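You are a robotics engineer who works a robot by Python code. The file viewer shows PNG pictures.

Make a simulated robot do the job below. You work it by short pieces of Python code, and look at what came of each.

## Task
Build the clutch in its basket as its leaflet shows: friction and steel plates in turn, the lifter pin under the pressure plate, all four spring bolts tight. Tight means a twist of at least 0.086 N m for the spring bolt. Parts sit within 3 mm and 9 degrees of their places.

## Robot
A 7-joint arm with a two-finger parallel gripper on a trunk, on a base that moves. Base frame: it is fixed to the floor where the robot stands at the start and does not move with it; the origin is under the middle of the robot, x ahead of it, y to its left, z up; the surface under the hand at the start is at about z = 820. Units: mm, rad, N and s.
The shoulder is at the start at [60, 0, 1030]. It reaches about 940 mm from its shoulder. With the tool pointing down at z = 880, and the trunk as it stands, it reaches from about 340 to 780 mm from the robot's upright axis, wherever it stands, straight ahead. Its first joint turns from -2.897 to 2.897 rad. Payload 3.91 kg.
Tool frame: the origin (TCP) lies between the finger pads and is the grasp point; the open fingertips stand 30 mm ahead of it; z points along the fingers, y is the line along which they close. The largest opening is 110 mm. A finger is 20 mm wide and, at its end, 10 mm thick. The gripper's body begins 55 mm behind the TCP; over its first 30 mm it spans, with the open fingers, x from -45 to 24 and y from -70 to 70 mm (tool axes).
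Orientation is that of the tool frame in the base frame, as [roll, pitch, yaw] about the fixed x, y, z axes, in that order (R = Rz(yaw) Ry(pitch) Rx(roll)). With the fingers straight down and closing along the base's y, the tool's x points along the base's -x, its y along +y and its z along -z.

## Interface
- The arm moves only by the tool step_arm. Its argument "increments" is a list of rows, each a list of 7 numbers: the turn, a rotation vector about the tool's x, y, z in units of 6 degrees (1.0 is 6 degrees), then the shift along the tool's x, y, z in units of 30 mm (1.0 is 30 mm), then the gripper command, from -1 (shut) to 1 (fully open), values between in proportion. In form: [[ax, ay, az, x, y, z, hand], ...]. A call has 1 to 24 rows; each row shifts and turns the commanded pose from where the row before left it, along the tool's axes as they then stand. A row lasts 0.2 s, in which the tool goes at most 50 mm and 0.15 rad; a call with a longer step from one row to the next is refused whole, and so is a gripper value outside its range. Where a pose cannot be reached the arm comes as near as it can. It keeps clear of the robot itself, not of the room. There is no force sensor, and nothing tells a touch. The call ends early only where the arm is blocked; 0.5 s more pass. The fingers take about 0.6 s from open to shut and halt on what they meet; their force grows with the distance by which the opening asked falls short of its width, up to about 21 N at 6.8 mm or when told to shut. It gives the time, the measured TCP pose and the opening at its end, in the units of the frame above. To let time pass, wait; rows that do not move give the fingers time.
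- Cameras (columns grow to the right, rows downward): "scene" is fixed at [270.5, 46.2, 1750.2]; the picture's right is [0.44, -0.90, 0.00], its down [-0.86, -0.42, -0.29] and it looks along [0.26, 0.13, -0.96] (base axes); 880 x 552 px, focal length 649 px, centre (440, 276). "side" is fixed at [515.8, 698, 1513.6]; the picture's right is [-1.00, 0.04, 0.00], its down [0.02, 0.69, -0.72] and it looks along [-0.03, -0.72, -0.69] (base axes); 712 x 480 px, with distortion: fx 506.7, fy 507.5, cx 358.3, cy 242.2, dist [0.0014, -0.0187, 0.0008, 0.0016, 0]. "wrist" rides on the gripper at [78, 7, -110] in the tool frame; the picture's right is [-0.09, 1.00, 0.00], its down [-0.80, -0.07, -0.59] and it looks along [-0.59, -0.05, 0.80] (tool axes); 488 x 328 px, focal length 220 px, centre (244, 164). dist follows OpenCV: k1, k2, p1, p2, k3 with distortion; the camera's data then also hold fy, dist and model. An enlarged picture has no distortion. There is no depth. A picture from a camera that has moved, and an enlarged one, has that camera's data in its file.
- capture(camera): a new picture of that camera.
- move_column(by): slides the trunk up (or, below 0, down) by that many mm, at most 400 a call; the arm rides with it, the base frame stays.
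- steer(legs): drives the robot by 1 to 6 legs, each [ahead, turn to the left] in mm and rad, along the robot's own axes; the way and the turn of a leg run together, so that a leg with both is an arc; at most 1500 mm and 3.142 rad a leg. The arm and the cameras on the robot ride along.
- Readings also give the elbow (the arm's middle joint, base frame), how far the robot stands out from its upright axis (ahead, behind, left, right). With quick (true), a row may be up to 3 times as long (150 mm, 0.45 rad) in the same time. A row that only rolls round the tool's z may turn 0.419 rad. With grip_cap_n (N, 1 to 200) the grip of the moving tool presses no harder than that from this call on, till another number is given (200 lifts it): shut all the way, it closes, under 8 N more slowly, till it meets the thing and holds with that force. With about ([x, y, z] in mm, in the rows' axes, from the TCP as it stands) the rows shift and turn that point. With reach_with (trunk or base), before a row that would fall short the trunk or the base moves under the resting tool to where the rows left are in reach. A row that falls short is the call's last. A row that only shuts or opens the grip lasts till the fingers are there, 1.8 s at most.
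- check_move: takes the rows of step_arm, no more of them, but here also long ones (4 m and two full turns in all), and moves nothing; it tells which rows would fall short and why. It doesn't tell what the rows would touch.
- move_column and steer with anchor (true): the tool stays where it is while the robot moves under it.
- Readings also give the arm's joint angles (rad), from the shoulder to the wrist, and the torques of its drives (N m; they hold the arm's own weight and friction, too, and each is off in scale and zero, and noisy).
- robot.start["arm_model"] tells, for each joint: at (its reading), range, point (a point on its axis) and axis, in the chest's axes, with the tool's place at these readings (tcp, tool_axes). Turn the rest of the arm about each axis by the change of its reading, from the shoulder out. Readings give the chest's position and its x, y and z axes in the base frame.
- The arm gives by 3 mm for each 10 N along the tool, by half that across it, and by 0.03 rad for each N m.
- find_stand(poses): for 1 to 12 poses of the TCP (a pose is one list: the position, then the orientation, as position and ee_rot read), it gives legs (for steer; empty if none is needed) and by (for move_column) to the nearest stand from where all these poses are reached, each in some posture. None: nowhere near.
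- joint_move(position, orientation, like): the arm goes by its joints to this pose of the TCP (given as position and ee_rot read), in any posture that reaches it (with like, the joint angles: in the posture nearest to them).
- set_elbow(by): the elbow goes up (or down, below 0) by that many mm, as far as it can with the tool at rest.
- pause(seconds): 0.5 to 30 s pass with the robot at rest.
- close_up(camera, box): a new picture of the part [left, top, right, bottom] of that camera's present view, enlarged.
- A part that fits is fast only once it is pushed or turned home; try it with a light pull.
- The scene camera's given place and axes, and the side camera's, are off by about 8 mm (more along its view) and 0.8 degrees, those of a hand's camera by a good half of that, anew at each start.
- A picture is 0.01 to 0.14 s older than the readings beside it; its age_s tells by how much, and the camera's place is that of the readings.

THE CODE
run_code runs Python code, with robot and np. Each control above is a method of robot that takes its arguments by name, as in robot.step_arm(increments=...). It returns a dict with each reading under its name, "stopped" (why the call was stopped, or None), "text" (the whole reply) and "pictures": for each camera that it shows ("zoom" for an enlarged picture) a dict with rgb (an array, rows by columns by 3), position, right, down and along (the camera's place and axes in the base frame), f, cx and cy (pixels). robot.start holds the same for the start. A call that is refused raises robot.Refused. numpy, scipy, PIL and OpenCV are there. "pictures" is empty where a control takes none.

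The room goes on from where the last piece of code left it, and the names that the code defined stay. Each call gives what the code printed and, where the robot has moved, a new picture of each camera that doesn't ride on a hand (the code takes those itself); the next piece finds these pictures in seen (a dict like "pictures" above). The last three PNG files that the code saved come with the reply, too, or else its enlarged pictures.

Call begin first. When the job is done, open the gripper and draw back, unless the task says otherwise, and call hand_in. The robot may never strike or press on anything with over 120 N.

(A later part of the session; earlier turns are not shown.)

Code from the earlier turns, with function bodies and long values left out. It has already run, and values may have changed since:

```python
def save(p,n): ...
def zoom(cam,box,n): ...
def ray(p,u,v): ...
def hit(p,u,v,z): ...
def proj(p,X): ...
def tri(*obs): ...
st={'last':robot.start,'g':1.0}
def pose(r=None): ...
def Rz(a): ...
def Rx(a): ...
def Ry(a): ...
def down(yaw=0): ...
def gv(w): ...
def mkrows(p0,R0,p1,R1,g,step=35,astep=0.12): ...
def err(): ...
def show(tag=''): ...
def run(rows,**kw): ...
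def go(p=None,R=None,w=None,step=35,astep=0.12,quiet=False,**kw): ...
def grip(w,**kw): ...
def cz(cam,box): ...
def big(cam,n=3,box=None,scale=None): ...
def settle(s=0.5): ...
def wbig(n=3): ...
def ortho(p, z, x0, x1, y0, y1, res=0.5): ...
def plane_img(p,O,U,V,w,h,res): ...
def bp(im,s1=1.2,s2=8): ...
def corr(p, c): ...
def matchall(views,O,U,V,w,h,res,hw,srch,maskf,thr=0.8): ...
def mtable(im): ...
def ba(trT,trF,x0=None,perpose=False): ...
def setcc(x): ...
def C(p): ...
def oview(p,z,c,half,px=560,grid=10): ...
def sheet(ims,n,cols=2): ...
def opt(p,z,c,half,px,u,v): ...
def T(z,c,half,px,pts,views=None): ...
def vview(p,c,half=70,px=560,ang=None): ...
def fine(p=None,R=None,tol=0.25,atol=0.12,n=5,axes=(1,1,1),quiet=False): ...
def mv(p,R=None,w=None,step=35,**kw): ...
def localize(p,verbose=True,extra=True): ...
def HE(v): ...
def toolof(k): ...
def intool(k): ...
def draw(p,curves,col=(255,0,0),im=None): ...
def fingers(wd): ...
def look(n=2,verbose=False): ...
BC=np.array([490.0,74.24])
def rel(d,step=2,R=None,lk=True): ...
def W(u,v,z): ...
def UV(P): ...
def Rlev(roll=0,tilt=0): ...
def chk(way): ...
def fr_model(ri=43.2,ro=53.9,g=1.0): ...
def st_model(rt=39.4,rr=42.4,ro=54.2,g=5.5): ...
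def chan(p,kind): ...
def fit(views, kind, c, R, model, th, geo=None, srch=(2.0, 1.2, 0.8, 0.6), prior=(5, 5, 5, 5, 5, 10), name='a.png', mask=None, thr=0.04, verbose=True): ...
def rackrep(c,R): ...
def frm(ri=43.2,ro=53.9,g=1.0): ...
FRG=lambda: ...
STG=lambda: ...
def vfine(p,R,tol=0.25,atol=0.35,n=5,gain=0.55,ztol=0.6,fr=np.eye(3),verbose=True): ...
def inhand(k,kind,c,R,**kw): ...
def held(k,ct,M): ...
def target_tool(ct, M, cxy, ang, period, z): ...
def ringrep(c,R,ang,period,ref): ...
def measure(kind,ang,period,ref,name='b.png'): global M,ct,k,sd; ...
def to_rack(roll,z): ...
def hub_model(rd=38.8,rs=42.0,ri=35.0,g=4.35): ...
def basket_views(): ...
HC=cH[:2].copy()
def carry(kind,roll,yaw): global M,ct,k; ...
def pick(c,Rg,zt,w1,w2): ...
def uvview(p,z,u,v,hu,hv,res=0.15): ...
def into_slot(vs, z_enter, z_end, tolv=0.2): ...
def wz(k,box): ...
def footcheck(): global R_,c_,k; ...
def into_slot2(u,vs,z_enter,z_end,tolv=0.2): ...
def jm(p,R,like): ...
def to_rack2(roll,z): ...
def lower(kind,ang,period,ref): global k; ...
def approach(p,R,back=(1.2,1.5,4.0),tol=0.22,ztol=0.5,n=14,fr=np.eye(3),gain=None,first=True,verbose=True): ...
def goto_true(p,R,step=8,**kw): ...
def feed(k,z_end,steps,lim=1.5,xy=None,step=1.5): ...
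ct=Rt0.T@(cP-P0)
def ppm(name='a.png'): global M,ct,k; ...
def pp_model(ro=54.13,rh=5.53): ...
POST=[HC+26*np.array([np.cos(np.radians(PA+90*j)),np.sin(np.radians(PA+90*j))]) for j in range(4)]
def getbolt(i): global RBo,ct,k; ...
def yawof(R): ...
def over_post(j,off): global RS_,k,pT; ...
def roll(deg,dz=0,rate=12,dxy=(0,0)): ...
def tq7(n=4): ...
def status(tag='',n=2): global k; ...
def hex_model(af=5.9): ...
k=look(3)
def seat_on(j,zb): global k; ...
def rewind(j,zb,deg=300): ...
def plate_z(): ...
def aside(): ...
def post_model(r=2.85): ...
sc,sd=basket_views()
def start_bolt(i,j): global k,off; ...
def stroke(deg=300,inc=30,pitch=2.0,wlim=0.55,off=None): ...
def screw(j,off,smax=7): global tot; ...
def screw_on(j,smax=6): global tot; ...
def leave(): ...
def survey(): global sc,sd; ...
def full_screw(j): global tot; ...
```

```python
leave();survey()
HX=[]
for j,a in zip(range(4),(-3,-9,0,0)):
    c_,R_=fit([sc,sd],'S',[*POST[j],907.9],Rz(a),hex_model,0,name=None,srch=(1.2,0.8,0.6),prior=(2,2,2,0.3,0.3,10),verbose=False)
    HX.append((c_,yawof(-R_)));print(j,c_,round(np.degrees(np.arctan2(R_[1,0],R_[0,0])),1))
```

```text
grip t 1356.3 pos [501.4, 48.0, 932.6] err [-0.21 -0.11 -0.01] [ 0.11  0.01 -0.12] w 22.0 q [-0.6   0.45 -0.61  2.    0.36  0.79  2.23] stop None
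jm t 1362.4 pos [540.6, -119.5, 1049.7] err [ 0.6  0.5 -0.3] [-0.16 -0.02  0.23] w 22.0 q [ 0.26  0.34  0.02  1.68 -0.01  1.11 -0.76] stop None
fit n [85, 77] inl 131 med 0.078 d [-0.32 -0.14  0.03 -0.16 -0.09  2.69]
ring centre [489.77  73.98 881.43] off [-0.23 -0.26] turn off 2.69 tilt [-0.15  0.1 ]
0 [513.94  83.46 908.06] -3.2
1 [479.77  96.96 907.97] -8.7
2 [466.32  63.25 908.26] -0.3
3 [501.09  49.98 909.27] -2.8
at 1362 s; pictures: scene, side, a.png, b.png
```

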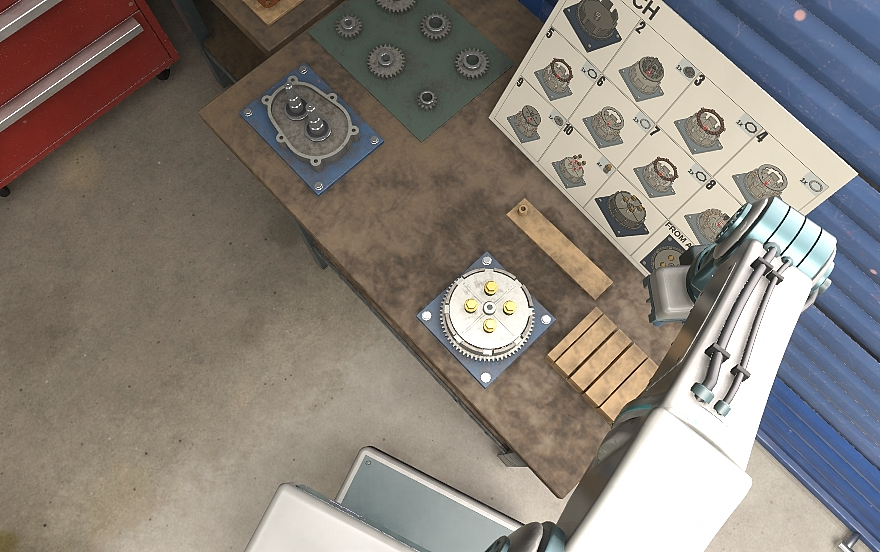

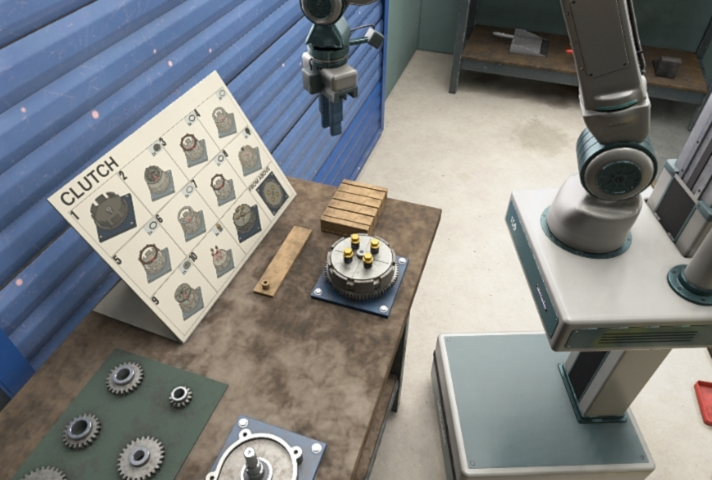

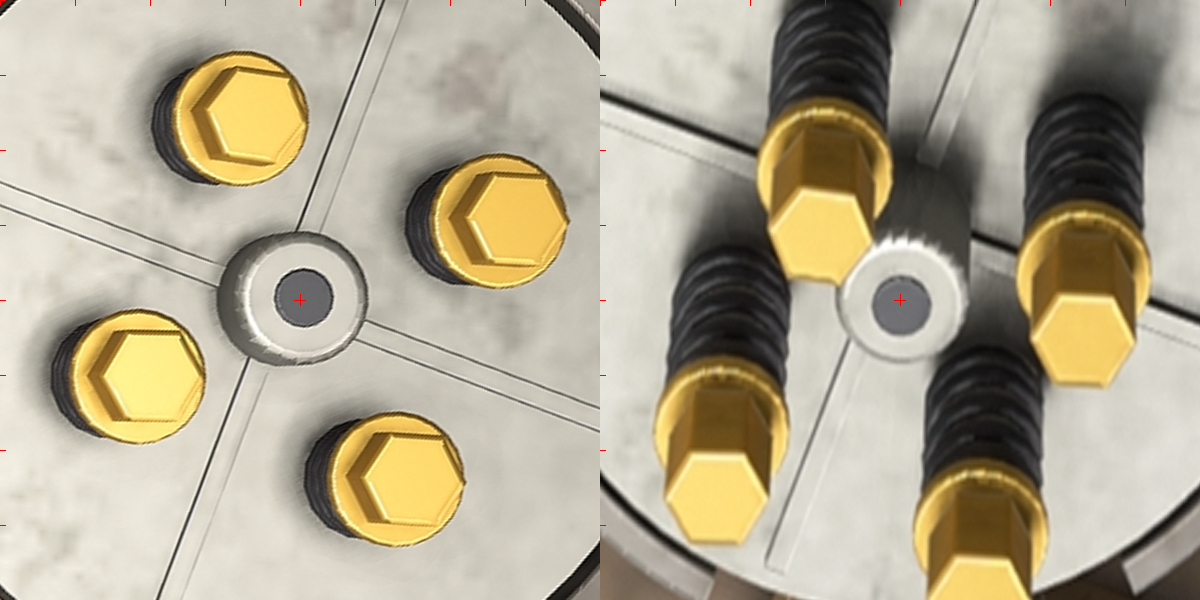

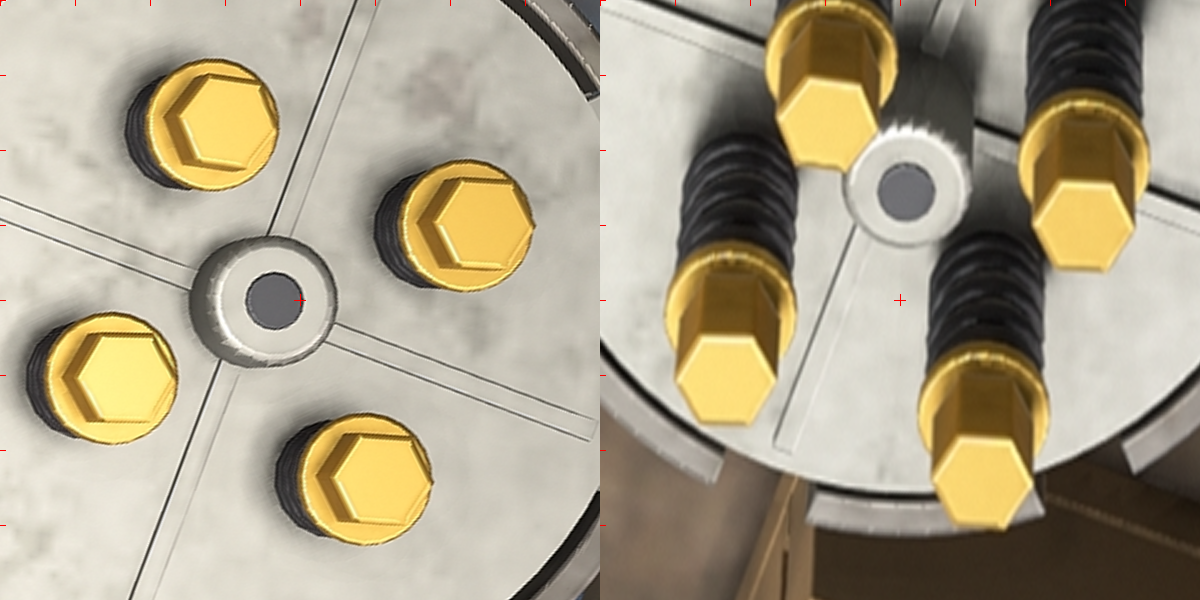

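```python
POST[0]=HC+[24.53,10.0];POST[1]=HC+[-9.7,23.4];POST[2]=HC+[-23.1,-10.4];POST[3]=HC+[11.13,-24.15]
HANG={0:-3.0,1:-8.7,2:-0.5,3:-3.0}
def recheck(j):
    go([*POST[j],965],down(HANG[j]+60),w=22,step=25,quiet=True)
    seat_on(j,931.3)
    base=tq7(6);w0=st['last']['grip_width'];log=[]
    for i in range(10):
        roll(4,0.05,rate=4);log.append((4*(i+1),st['last']['grip_width'],round(st['last']['joint torques'][6]+0.075,2)))
        if st['last']['grip_width']-w0>0.6: break
    print(j,'rest',round(base,3),'w0',w0,log)
    grip(22);go(st['p']+[0,0,34],step=8,quiet=True)
go([*BC,1000],down(50),quiet=True)
for j in (0,2,1,3): recheck(j)
go(st['p']+[0,0,50],quiet=True);aside();survey()
```

```text
regrip at [513.97  83.33 930.87] cmd-true [0.57 0.53 0.28] yaw 57.0
grip t 1370.9 pos [515.6, 82.6, 931.0] err [ 1.06 -1.25 -0.15] [-0.32  0.03 -0.01] w 11.1 q [-0.02  0.43  0.2   1.95 -0.12  0.78 -0.71] stop None
0 rest -0.082 w0 11.1 [(4, 11.3, 0.15), (8, 11.3, 0.2), (12, 11.3, 0.23), (16, 11.4, 0.15), (20, 11.7, 0.08), (24, 12.0, 0.14)]
grip t 1378.4 pos [515.4, 85.3, 929.6] err [ 0.86  1.45 -1.25] [ 0.22 -0.06 -0.08] w 21.8 q [-0.09  0.43  0.11  1.95 -0.06  0.77 -0.34] stop None
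regrip at [466.09  63.56 931.84] cmd-true [ 0.87 -1.41 -0.17] yaw 59.5
grip t 1387.8 pos [467.2, 62.4, 931.5] err [ 0.24  0.24 -0.17] [0.03 0.28 0.01] w 10.9 q [ 0.01  0.33  0.19  2.11 -0.09  0.71 -0.8 ] stop None
2 rest -0.052 w0 10.9 [(4, 11.0, 0.12), (8, 11.3, 0.18), (12, 11.3, 0.15), (16, 11.4, 0.17), (20, 11.4, 0.22), (24, 12.0, 0.16)]
grip t 1394.5 pos [466.8, 61.5, 931.0] err [-0.16 -0.66 -0.37] [ 0.07  0.26 -0.34] w 21.7 q [-0.06  0.33  0.1   2.11 -0.05  0.71 -0.42] stop None
regrip at [479.47  96.91 931.15] cmd-true [ 0.93 -0.38  1.61] yaw 51.3
grip t 1402.2 pos [480.4, 97.8, 932.0] err [ 0.01  1.27 -0.76] [-0.07  0.1   0.13] w 11.1 q [-0.08  0.36  0.17  2.05 -0.09  0.73 -0.59] stop None
1 rest -0.087 w0 11.1 [(4, 11.2, 0.08), (8, 11.4, 0.12), (12, 11.5, 0.17), (16, 11.7, 0.12), (20, 12.5, 0.08)]
grip t 1408.5 pos [479.6, 97.9, 931.1] err [-0.79  1.37 -1.41] [ 0.25  0.09 -0.15] w 22.0 q [-0.14  0.36  0.09  2.05 -0.04  0.73 -0.28] stop None
regrip at [501.17  49.31 931.53] cmd-true [ 0.41 -0.61  0.36] yaw 57.2
grip t 1415.6 pos [501.5, 50.2, 930.6] err [-0.08  1.5  -1.29] [-0.26  0.13  0.16] w 10.9 q [ 0.01  0.39  0.15  2.01 -0.09  0.75 -0.81] stop None
3 rest -0.05 w0 10.9 [(4, 11.2, 0.1), (8, 11.2, 0.22), (12, 11.4, 0.1), (16, 11.5, 0.12), (20, 11.8, 0.15)]
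grip t 1422.1 pos [501.8, 48.7, 930.1] err [ 0.22 -0.   -1.54] [ 0.18  0.2  -0.3 ] w 21.9 q [-0.04  0.39  0.07  2.01 -0.04  0.74 -0.5 ] stop None
jm t 1425.7 pos [540.2, -121.3, 1051.3] err [ 0.2 -1.3  1.3] [ 0.    0.07 -0.17] w 21.9 q [ 0.25  0.34  0.01  1.68 -0.    1.11 -0.76] stop None
fit n [89, 77] inl 137 med 0.084 d [-0.4  -0.19  0.01 -0.11 -0.13  2.48]
ring centre [489.72  73.9  881.41] off [-0.28 -0.34] turn off 2.48 tilt [-0.17  0.04]
at 1426 s; pictures: scene, side, a.png, b.png
```

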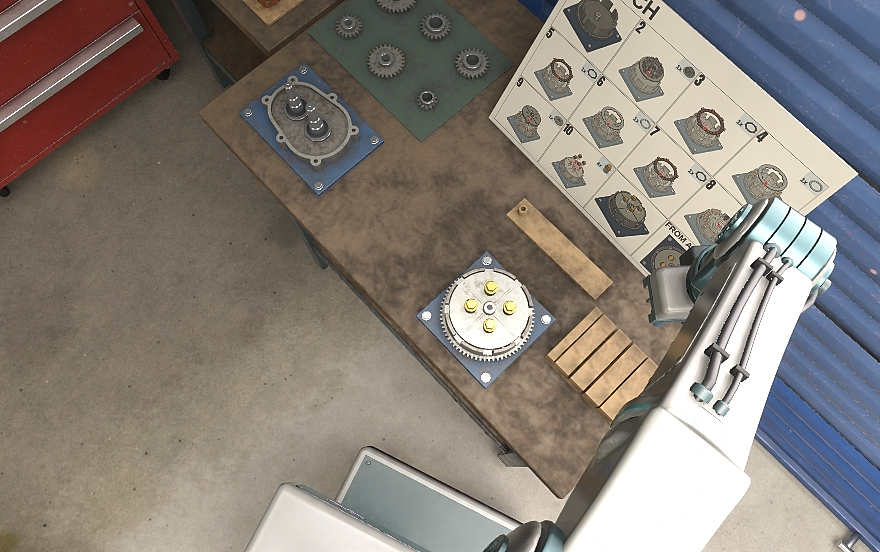

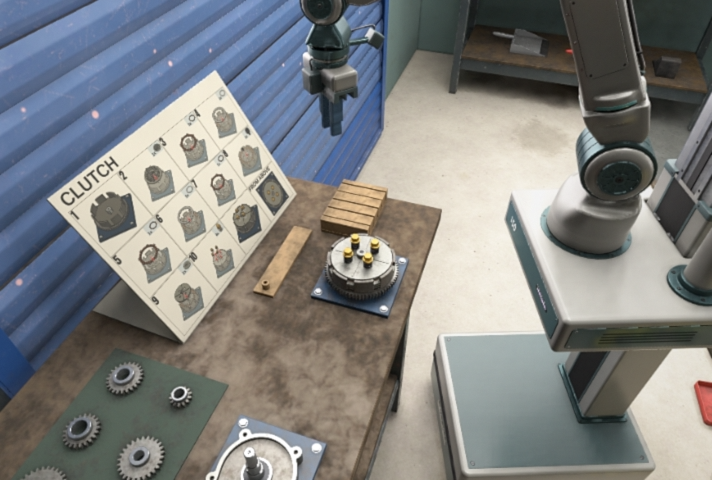

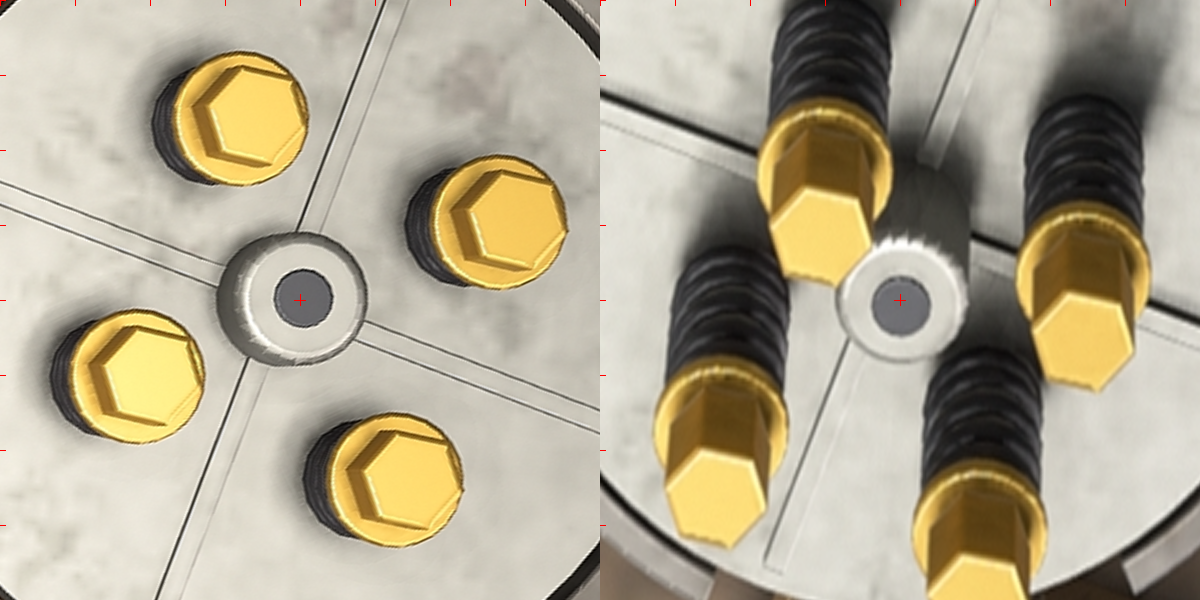

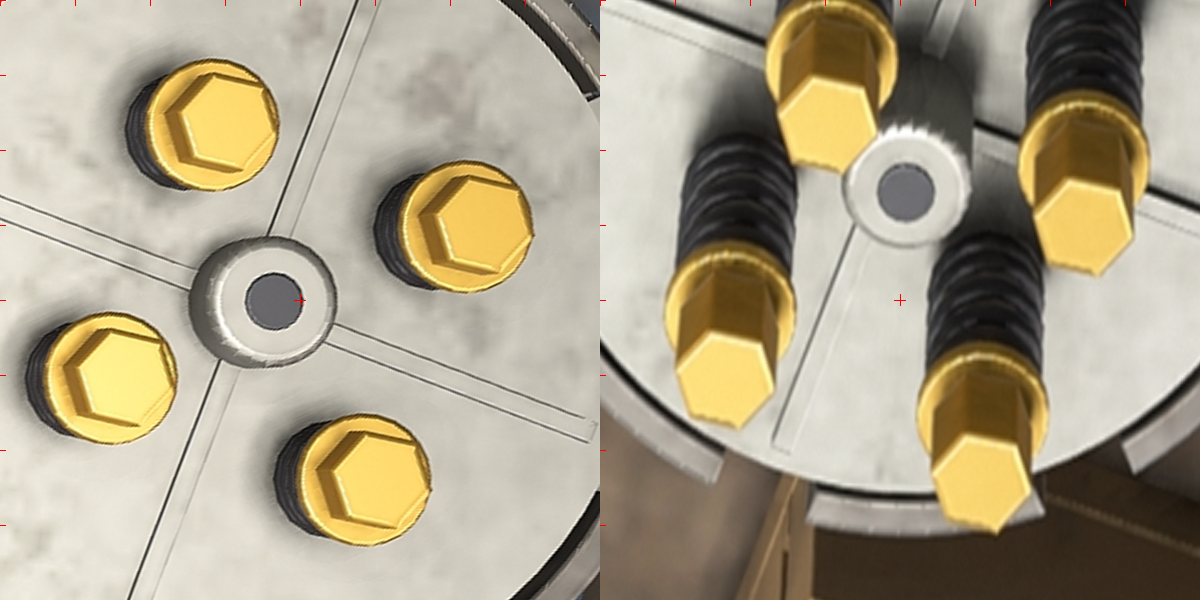

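```python
go([430,-200,1150],down(0),w=110)
settle(1)
zoom('side',[300,210,419,310],'a.png');zoom('scene',[410,245,570,385],'b.png');
```

```text
t 1427.3 pos [430.2, -200.5, 1150.3] err [ 0.2 -0.5  0.3] [-0.09 -0.11  0.15] w 109.9 q [ 0.37  0.09 -0.14  1.73  0.01  1.32 -0.51] stop None
at 1428 s; pictures: scene, side, a.png, b.png
```

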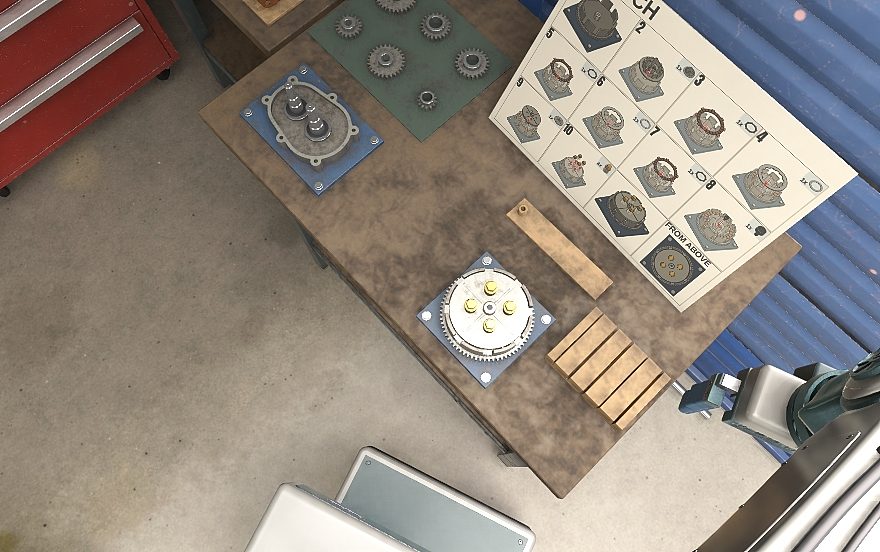

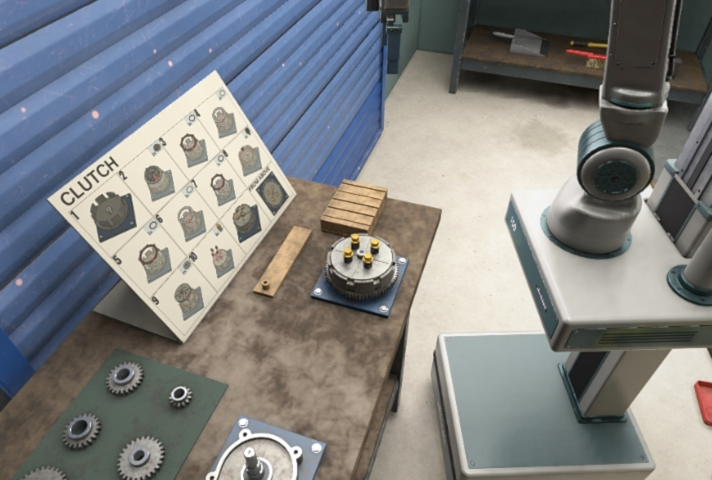

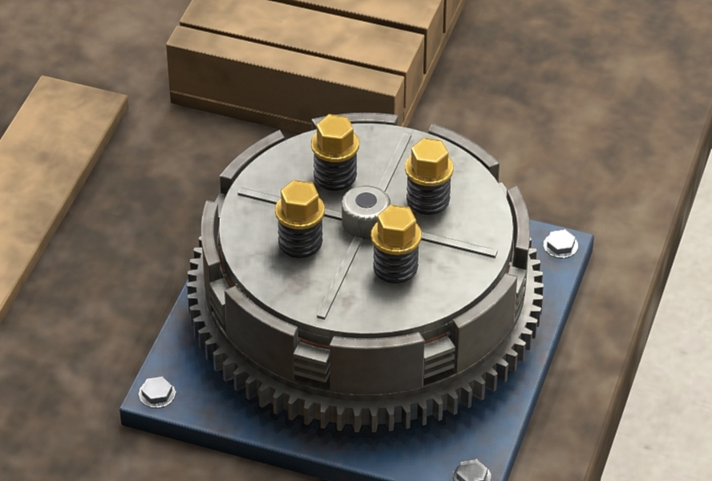

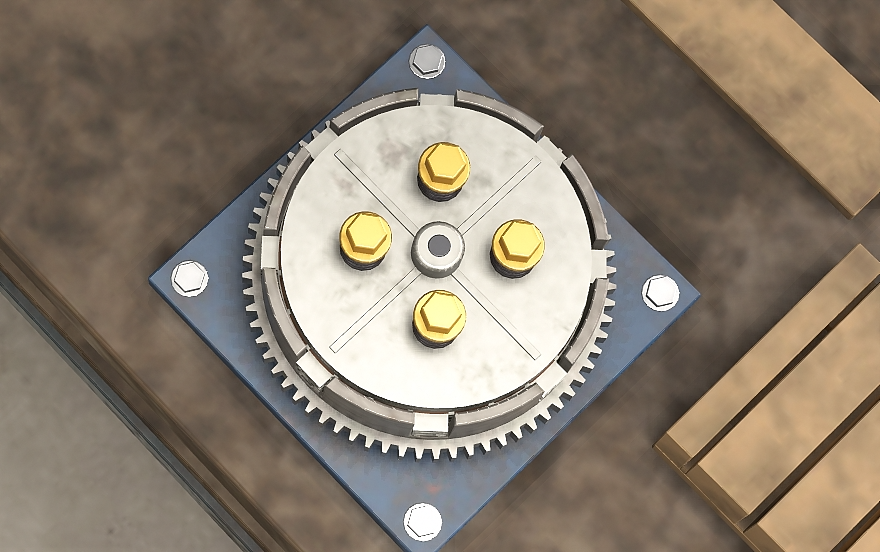

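Request:
hand_in()

```text
Handed in.
```

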